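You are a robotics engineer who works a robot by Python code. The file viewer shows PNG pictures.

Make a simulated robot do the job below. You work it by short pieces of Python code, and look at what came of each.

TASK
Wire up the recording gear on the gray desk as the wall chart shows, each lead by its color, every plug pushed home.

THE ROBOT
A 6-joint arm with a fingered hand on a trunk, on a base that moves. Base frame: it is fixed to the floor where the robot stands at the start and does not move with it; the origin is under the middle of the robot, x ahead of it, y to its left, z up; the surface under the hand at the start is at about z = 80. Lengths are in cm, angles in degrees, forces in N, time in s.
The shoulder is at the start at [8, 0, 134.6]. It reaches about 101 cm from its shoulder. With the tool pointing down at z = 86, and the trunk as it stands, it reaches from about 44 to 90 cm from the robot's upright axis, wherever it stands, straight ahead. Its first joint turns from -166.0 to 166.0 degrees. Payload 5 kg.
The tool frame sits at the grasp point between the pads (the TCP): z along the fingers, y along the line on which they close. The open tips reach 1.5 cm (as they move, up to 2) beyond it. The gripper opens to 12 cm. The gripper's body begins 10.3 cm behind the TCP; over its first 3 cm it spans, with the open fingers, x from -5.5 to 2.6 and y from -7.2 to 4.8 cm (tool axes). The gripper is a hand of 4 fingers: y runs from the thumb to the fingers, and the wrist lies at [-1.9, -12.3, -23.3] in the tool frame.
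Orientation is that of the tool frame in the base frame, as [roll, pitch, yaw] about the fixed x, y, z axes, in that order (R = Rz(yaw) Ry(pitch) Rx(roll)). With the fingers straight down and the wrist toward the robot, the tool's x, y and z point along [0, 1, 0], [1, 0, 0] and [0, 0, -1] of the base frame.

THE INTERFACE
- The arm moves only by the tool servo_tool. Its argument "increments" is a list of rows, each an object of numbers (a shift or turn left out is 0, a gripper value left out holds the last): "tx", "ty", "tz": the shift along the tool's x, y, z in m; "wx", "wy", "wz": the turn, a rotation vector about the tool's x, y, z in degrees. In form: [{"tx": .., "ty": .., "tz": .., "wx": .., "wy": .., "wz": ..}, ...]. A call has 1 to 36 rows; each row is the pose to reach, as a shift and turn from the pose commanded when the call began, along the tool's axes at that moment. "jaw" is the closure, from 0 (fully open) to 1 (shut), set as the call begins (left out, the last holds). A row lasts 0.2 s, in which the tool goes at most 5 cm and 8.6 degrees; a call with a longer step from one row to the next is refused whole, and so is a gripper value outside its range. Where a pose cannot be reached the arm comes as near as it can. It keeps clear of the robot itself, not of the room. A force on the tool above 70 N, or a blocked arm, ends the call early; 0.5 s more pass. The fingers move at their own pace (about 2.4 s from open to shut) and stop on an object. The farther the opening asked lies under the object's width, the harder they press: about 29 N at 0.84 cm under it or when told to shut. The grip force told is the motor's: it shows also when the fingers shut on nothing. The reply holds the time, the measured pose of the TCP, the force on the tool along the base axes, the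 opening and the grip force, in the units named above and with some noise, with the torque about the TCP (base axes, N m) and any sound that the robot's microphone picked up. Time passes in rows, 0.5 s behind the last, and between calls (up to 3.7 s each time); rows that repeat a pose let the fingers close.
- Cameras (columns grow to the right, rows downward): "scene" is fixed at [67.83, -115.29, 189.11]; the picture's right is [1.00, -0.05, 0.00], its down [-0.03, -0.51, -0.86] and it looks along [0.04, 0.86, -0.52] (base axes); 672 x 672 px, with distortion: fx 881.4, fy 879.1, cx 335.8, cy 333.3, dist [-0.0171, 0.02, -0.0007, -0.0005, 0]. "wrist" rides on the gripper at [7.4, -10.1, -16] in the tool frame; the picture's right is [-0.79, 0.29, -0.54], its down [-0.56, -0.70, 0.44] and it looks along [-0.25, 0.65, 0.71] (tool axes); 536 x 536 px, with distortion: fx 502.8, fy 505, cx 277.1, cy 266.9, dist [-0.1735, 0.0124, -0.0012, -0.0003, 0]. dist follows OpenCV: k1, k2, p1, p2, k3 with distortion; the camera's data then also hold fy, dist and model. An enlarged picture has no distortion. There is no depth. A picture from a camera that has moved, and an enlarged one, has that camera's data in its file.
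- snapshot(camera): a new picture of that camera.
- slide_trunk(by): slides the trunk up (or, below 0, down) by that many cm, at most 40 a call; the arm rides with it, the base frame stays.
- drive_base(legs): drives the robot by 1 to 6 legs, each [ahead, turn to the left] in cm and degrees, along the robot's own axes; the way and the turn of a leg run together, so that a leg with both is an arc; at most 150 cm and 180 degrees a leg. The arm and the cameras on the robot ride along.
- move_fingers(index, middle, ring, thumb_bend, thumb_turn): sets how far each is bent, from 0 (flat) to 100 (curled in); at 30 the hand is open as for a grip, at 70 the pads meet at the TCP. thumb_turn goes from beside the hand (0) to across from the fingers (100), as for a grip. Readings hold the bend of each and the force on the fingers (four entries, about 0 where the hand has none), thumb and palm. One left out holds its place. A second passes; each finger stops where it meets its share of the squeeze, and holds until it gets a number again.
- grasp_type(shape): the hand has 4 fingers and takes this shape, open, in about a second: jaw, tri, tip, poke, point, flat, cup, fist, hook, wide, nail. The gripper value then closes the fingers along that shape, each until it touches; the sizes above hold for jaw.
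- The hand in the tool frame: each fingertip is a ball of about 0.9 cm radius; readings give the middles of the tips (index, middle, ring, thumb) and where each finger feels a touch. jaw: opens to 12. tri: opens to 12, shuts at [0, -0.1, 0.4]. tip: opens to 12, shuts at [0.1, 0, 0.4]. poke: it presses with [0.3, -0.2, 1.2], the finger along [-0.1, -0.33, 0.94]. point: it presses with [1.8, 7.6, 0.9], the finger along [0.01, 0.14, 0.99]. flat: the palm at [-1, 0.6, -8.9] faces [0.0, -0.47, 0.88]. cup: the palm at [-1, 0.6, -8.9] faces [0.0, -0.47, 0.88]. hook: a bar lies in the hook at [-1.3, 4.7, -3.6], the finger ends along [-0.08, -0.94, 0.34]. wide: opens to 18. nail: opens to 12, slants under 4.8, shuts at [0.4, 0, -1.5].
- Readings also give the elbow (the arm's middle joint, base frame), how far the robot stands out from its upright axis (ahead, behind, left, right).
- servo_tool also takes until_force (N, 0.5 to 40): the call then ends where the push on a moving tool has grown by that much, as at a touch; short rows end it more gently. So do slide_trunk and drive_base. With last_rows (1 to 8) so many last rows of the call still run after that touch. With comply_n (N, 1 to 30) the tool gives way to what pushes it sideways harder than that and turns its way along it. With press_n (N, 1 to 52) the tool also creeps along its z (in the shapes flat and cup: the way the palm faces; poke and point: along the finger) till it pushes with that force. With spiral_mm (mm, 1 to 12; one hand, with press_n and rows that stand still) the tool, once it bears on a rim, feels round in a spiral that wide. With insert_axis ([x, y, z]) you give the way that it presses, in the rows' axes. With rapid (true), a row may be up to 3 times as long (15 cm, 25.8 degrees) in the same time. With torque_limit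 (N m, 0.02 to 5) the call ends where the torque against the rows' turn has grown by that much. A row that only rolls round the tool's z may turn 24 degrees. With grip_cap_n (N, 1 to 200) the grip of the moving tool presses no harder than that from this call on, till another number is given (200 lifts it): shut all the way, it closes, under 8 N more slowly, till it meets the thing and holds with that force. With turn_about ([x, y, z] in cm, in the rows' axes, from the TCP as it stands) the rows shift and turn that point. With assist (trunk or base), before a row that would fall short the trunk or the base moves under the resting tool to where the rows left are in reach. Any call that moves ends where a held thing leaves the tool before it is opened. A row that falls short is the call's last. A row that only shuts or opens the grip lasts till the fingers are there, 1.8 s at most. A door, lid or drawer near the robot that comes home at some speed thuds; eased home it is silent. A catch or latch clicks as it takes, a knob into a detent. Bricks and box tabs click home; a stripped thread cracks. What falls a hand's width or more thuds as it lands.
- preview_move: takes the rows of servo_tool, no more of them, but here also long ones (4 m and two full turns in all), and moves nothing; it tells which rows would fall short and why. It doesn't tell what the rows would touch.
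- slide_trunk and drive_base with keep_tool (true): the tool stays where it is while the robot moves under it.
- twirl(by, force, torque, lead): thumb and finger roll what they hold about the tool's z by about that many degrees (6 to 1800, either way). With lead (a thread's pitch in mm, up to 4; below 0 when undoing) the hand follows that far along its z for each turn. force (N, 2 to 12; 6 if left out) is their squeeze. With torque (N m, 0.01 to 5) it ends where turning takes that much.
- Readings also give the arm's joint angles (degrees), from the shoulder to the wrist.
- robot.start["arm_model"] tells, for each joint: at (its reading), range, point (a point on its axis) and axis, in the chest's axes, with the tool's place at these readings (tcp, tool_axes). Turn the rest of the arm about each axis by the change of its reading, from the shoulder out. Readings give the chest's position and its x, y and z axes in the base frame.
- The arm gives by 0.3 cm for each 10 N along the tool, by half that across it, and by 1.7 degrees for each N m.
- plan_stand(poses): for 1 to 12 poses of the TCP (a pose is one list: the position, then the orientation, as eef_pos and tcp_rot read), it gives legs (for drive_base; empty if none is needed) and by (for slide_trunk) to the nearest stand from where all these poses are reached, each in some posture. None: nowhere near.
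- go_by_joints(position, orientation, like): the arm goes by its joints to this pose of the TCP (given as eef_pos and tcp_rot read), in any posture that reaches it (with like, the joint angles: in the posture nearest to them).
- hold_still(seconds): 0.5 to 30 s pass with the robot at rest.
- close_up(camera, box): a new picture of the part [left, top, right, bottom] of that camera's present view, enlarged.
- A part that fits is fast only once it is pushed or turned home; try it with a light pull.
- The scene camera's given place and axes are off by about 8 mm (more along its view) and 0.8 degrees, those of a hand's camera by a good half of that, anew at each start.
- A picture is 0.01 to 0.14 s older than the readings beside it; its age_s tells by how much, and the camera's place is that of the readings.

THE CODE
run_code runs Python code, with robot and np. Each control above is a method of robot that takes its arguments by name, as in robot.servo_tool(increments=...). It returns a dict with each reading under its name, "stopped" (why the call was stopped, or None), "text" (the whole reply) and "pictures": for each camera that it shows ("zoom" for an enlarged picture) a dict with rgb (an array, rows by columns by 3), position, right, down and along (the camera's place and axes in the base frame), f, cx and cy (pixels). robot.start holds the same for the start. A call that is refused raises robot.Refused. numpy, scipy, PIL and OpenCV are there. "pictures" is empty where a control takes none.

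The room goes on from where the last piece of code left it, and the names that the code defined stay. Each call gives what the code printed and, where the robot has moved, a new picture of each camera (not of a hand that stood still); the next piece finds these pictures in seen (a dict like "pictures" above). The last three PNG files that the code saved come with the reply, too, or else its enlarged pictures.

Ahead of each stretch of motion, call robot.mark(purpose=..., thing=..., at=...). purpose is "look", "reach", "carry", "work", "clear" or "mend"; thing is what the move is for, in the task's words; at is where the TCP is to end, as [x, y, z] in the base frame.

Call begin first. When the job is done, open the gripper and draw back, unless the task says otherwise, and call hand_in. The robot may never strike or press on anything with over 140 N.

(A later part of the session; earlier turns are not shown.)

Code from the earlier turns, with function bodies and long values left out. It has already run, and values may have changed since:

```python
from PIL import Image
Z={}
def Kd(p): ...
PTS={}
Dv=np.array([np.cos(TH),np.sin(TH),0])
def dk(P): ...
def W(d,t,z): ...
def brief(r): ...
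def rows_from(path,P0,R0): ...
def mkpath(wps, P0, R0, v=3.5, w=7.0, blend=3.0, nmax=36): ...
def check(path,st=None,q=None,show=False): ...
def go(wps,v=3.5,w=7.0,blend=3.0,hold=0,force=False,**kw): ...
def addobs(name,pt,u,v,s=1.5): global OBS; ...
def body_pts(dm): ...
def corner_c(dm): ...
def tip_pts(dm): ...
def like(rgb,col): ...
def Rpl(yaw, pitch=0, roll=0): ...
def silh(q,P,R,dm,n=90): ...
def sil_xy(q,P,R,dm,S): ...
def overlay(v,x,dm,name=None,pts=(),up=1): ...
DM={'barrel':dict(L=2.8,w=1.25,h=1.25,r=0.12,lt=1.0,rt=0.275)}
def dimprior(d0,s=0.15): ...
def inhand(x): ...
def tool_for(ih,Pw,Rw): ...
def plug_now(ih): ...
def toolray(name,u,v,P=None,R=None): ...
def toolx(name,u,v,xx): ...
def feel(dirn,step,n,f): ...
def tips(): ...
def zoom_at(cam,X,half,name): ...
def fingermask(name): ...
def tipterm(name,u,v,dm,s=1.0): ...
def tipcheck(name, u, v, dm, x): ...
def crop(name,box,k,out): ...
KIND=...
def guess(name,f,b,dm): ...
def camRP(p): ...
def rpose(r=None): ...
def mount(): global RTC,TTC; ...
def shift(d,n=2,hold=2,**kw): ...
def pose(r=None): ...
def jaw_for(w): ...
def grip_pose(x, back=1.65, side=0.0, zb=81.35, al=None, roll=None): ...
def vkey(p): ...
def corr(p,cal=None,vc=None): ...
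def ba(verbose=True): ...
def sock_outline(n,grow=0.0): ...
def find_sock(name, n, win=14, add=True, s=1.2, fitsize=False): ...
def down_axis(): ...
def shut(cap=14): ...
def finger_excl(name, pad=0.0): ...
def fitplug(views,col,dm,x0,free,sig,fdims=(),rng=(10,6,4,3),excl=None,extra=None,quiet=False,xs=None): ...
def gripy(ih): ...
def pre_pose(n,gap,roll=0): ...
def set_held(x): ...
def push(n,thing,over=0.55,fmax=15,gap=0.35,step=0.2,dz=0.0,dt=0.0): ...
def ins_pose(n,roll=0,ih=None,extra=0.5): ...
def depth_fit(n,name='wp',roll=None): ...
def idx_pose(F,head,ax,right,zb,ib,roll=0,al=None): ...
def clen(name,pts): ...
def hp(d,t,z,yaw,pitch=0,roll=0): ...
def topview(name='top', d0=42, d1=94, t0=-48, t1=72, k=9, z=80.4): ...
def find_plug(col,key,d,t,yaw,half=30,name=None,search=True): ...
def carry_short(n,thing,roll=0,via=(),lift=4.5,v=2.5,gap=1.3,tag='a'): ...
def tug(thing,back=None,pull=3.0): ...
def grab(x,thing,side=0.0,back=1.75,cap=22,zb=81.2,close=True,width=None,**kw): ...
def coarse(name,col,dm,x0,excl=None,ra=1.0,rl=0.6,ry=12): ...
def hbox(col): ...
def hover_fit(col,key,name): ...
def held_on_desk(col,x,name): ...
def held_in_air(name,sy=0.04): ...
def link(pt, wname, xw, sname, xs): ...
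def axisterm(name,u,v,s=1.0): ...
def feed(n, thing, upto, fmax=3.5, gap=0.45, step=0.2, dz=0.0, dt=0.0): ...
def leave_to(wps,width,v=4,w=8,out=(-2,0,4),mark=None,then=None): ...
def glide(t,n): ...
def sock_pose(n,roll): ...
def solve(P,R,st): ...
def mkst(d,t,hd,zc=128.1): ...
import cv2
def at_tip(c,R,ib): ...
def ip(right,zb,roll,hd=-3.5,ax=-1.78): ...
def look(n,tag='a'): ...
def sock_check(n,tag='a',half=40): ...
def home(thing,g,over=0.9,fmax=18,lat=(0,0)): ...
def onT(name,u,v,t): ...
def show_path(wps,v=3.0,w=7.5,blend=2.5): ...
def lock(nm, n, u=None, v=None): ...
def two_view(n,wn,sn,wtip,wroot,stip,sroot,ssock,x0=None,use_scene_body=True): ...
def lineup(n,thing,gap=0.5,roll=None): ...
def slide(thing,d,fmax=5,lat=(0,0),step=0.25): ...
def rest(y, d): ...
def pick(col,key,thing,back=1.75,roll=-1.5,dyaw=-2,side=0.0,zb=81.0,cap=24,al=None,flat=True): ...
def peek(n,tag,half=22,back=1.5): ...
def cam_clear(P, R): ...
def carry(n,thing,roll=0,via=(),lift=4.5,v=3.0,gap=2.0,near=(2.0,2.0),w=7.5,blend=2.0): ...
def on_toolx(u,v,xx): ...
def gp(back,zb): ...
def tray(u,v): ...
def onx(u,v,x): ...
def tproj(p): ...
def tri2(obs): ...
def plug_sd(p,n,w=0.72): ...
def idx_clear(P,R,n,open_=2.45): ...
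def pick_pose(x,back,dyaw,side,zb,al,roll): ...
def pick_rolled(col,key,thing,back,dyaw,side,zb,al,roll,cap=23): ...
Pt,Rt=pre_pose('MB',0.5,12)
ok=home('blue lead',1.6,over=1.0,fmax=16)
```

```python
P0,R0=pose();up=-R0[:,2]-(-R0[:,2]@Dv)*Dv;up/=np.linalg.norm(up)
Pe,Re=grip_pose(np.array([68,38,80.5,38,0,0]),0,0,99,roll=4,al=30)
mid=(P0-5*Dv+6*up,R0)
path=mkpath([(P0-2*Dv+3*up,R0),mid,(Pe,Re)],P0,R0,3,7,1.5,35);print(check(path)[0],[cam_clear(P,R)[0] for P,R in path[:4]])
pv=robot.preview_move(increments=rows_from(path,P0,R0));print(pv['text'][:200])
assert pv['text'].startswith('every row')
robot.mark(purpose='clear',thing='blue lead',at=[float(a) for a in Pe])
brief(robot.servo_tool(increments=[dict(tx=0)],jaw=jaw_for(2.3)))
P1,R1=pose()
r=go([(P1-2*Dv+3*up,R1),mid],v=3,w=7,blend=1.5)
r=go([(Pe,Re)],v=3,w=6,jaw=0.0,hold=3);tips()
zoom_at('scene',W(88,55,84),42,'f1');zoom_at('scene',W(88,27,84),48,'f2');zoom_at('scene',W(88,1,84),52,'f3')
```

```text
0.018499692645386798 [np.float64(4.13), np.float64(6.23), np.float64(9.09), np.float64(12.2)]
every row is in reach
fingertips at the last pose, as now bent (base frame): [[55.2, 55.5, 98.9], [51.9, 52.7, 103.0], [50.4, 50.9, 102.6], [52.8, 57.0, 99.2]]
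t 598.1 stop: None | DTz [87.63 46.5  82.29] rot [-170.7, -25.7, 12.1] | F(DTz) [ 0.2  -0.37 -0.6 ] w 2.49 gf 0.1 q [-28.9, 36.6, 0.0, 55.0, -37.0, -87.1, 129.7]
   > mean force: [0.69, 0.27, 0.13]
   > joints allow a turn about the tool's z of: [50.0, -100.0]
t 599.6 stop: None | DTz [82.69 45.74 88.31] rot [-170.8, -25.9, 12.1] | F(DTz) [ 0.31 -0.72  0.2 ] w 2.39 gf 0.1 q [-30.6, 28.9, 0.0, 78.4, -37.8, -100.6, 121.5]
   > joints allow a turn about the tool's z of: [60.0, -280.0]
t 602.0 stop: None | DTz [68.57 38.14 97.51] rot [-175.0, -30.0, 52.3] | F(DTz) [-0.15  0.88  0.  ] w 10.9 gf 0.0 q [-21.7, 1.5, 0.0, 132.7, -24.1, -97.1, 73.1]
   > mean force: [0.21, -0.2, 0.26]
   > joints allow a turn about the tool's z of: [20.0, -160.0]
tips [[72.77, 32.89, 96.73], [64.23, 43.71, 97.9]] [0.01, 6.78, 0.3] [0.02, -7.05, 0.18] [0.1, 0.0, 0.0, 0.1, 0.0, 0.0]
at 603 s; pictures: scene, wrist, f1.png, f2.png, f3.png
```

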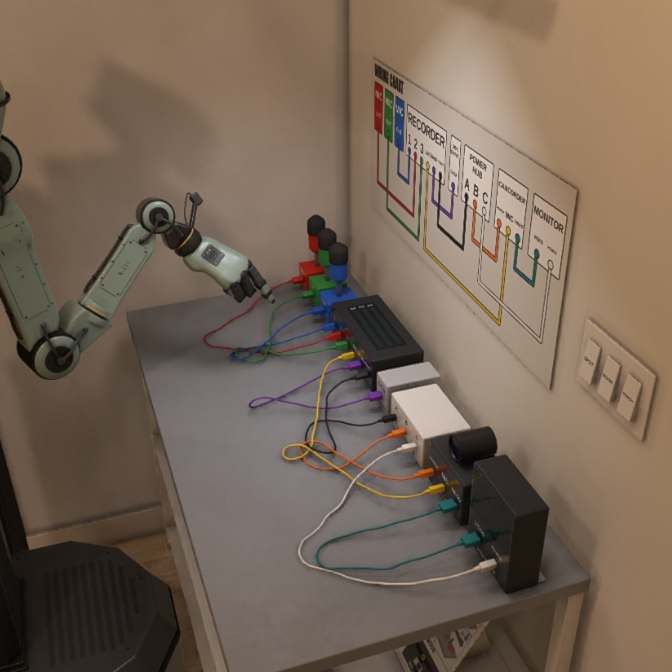

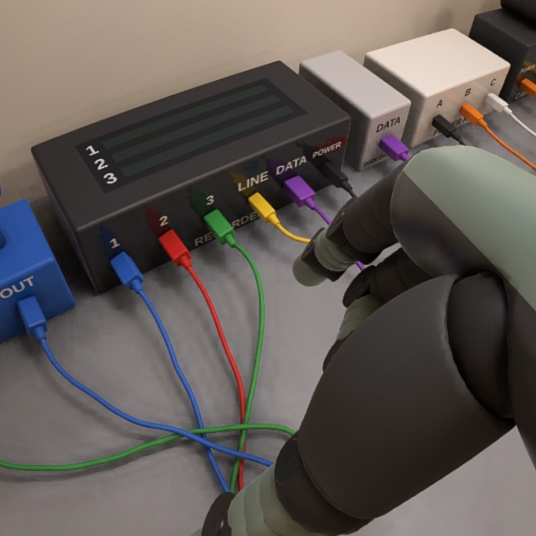

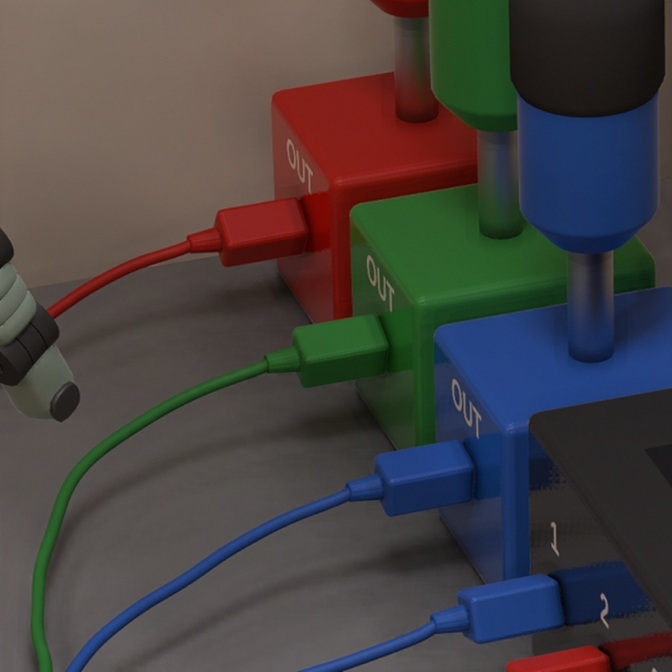

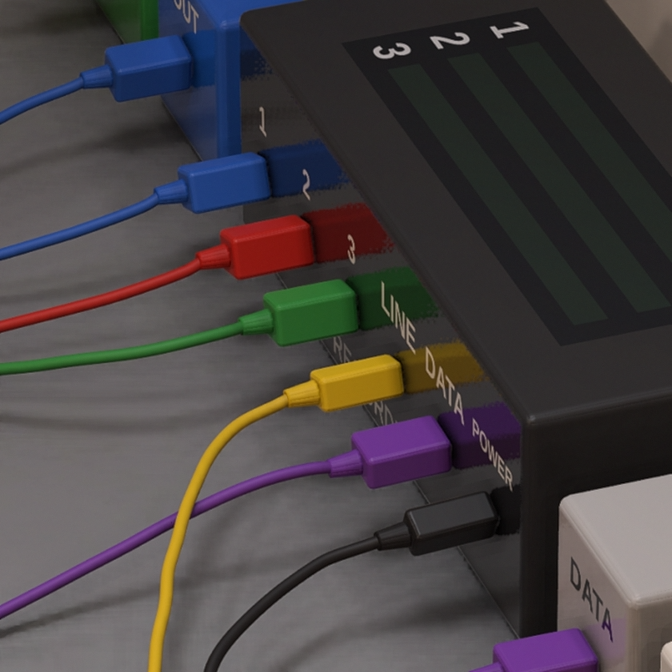

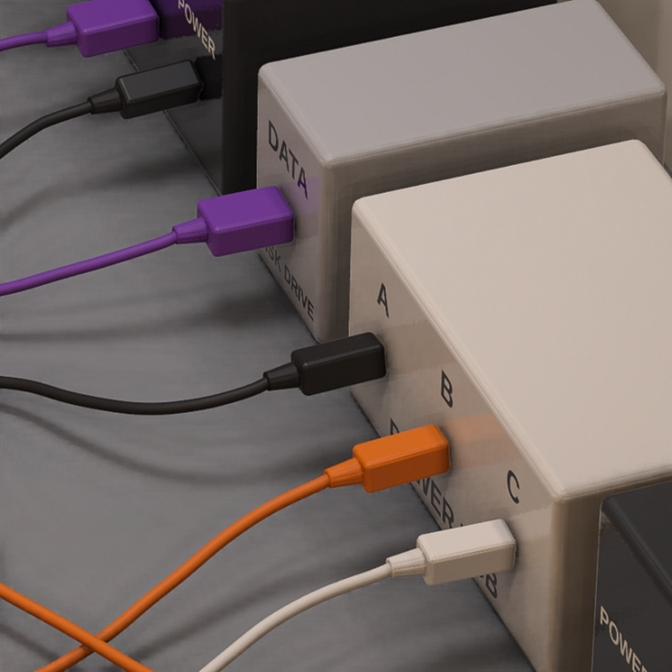

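```python
COL=dict(MR='red',MG='green',MB='blue',R1='blue',R2='red',R3='green',LINE='yellow',DATA='purple',POW='black',DD='purple',A='black',B='orange',C='white',CP='orange',CM='yellow',CV='teal',MV='teal',MP='white')
import io,contextlib,os
tiles=[]
for n,col in COL.items():
    nm='e_'+n;zoom_at('scene',PTS[n]-1.3*Dv,14,nm);dm=DM[KIND[col]]
    try:
        with contextlib.redirect_stdout(io.StringIO()):
            x,_=fitplug([nm],col,dm,np.r_[dk(PTS[n]),0,0,0],[0,2,3,4,5],[.3,.15,2,2,15],rng=(12,8,4,3))
        print(n,col,'gap %.2f'%(dk(PTS[n])[0]-x[0]),x[3:].round(0))
    except Exception as e:print(n,'fit failed',e)
    t=np.ascontiguousarray(cv2.resize(Z[nm]['rgb'][150:520,100:600],(300,222)));cv2.putText(t,n,(5,18),0,0.6,(255,255,0),2);tiles.append(t)
Image.fromarray(np.vstack([np.hstack(tiles[i*6:i*6+6]) for i in range(3)])).save('all.png')
zoom_at('scene',W(88,-28,84),70,'f4')
p=robot.close_up(camera='scene',box=[350,50,700-28,372])['pictures']['zoom'];Image.fromarray(p['rgb']).save('chart.png')
```

```text
MR red gap -0.02 [0. 0. 0.]
MG green gap -0.01 [-0.  0. 11.]
MB blue gap 0.00 [ 1.  0. 12.]
R1 blue gap -0.01 [  1.   0. -18.]
R2 red gap -0.01 [  1.   0. -14.]
R3 green gap 0.02 [  1.  -0. -10.]
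LINE yellow gap -0.00 [  1.   1. -13.]
DATA purple gap 0.02 [0. 2. 1.]
POW black gap -0.08 [  1.   2. -11.]
DD purple gap 0.02 [-1. -0.  3.]
A black gap 0.03 [  0.   1. -12.]
B orange gap 0.00 [ 0.  3. -3.]
C white gap 0.06 [-2. -0.  5.]
CP orange gap 0.00 [ -0.   0. -10.]
CM yellow gap -0.01 [  0.   1. -14.]
CV teal gap 0.03 [2. 2. 1.]
MV teal gap 0.10 [1. 1. 1.]
MP white gap -0.02 [0. 1. 4.]
at 624 s; pictures: all.png, f4.png, chart.png
```

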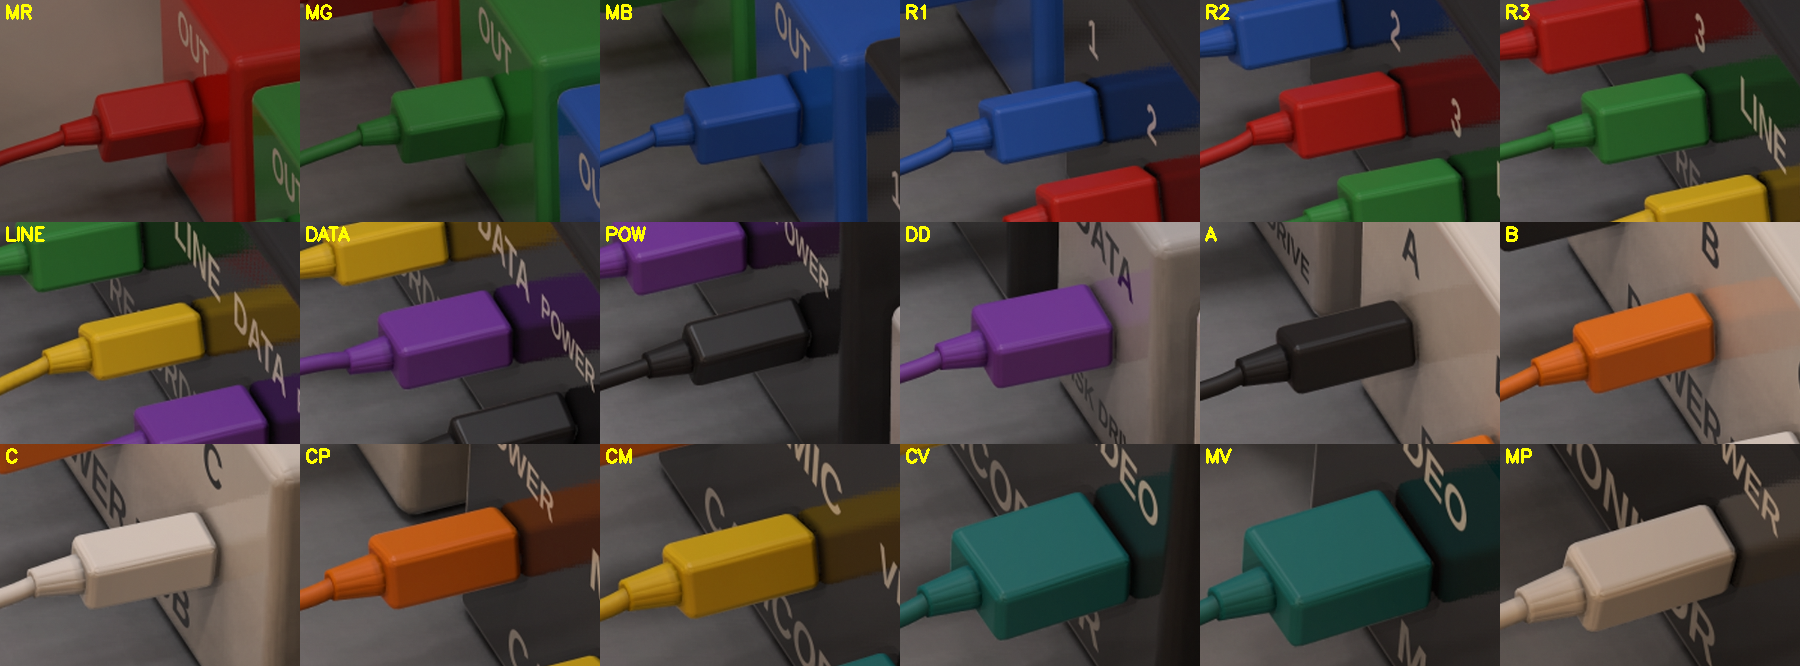

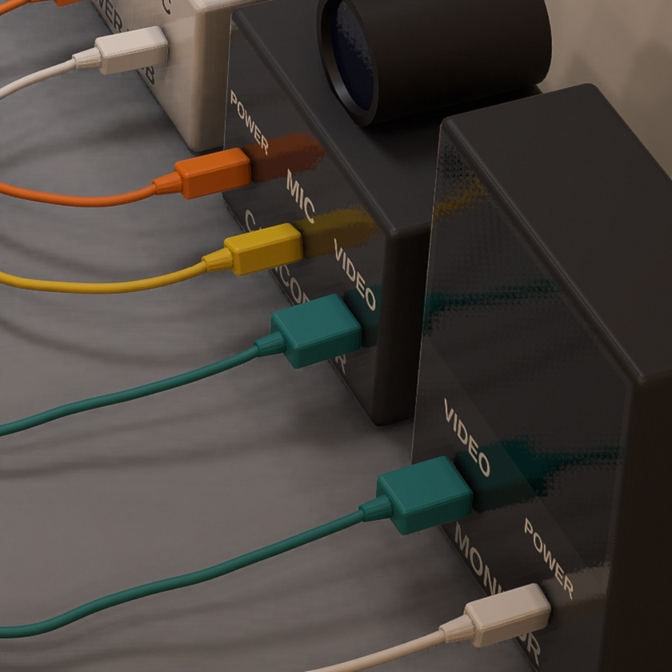

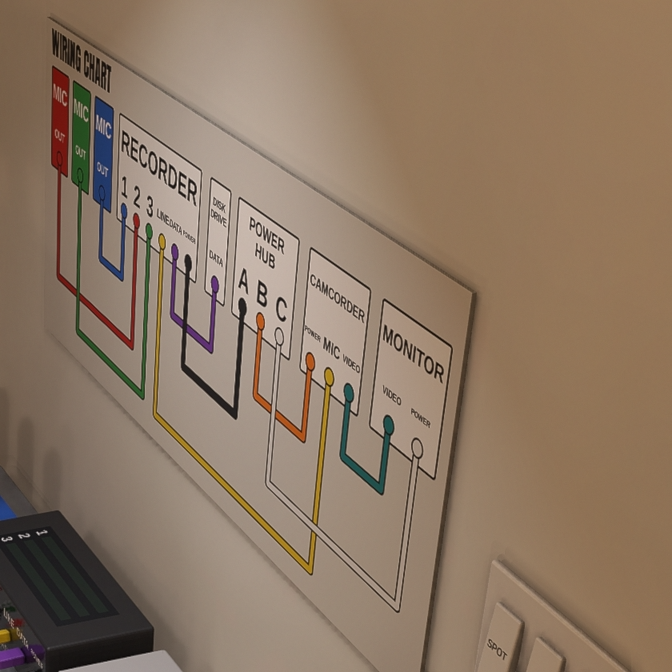

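```python
a=[np.clip(Z['e_'+n]['rgb'][180:500,330:620].astype(float)*2.2,0,255).astype(np.uint8) for n in('CV','MV','DATA','CM','MP')]
Image.fromarray(np.hstack(a)).save('gaps.png')
```

```text
at 624 s; pictures: gaps.png
```

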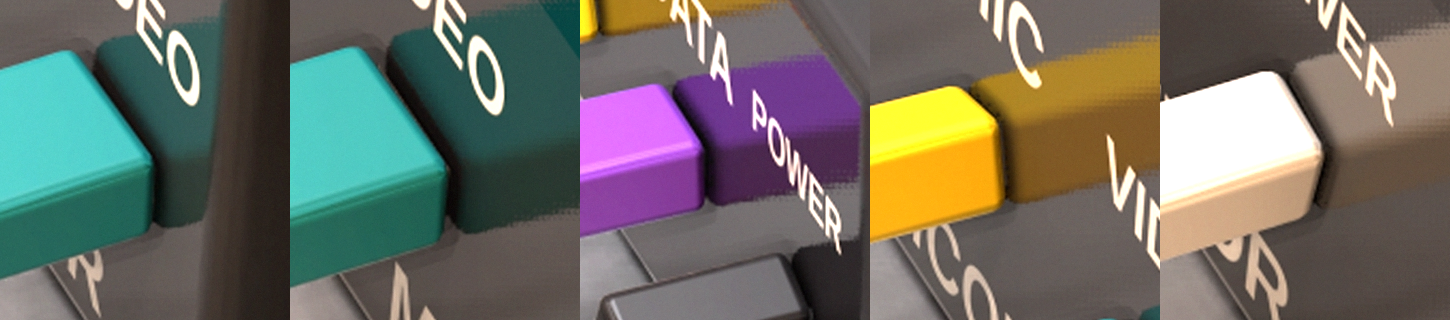

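Request:
hand_in()

```text
Handed in.
```

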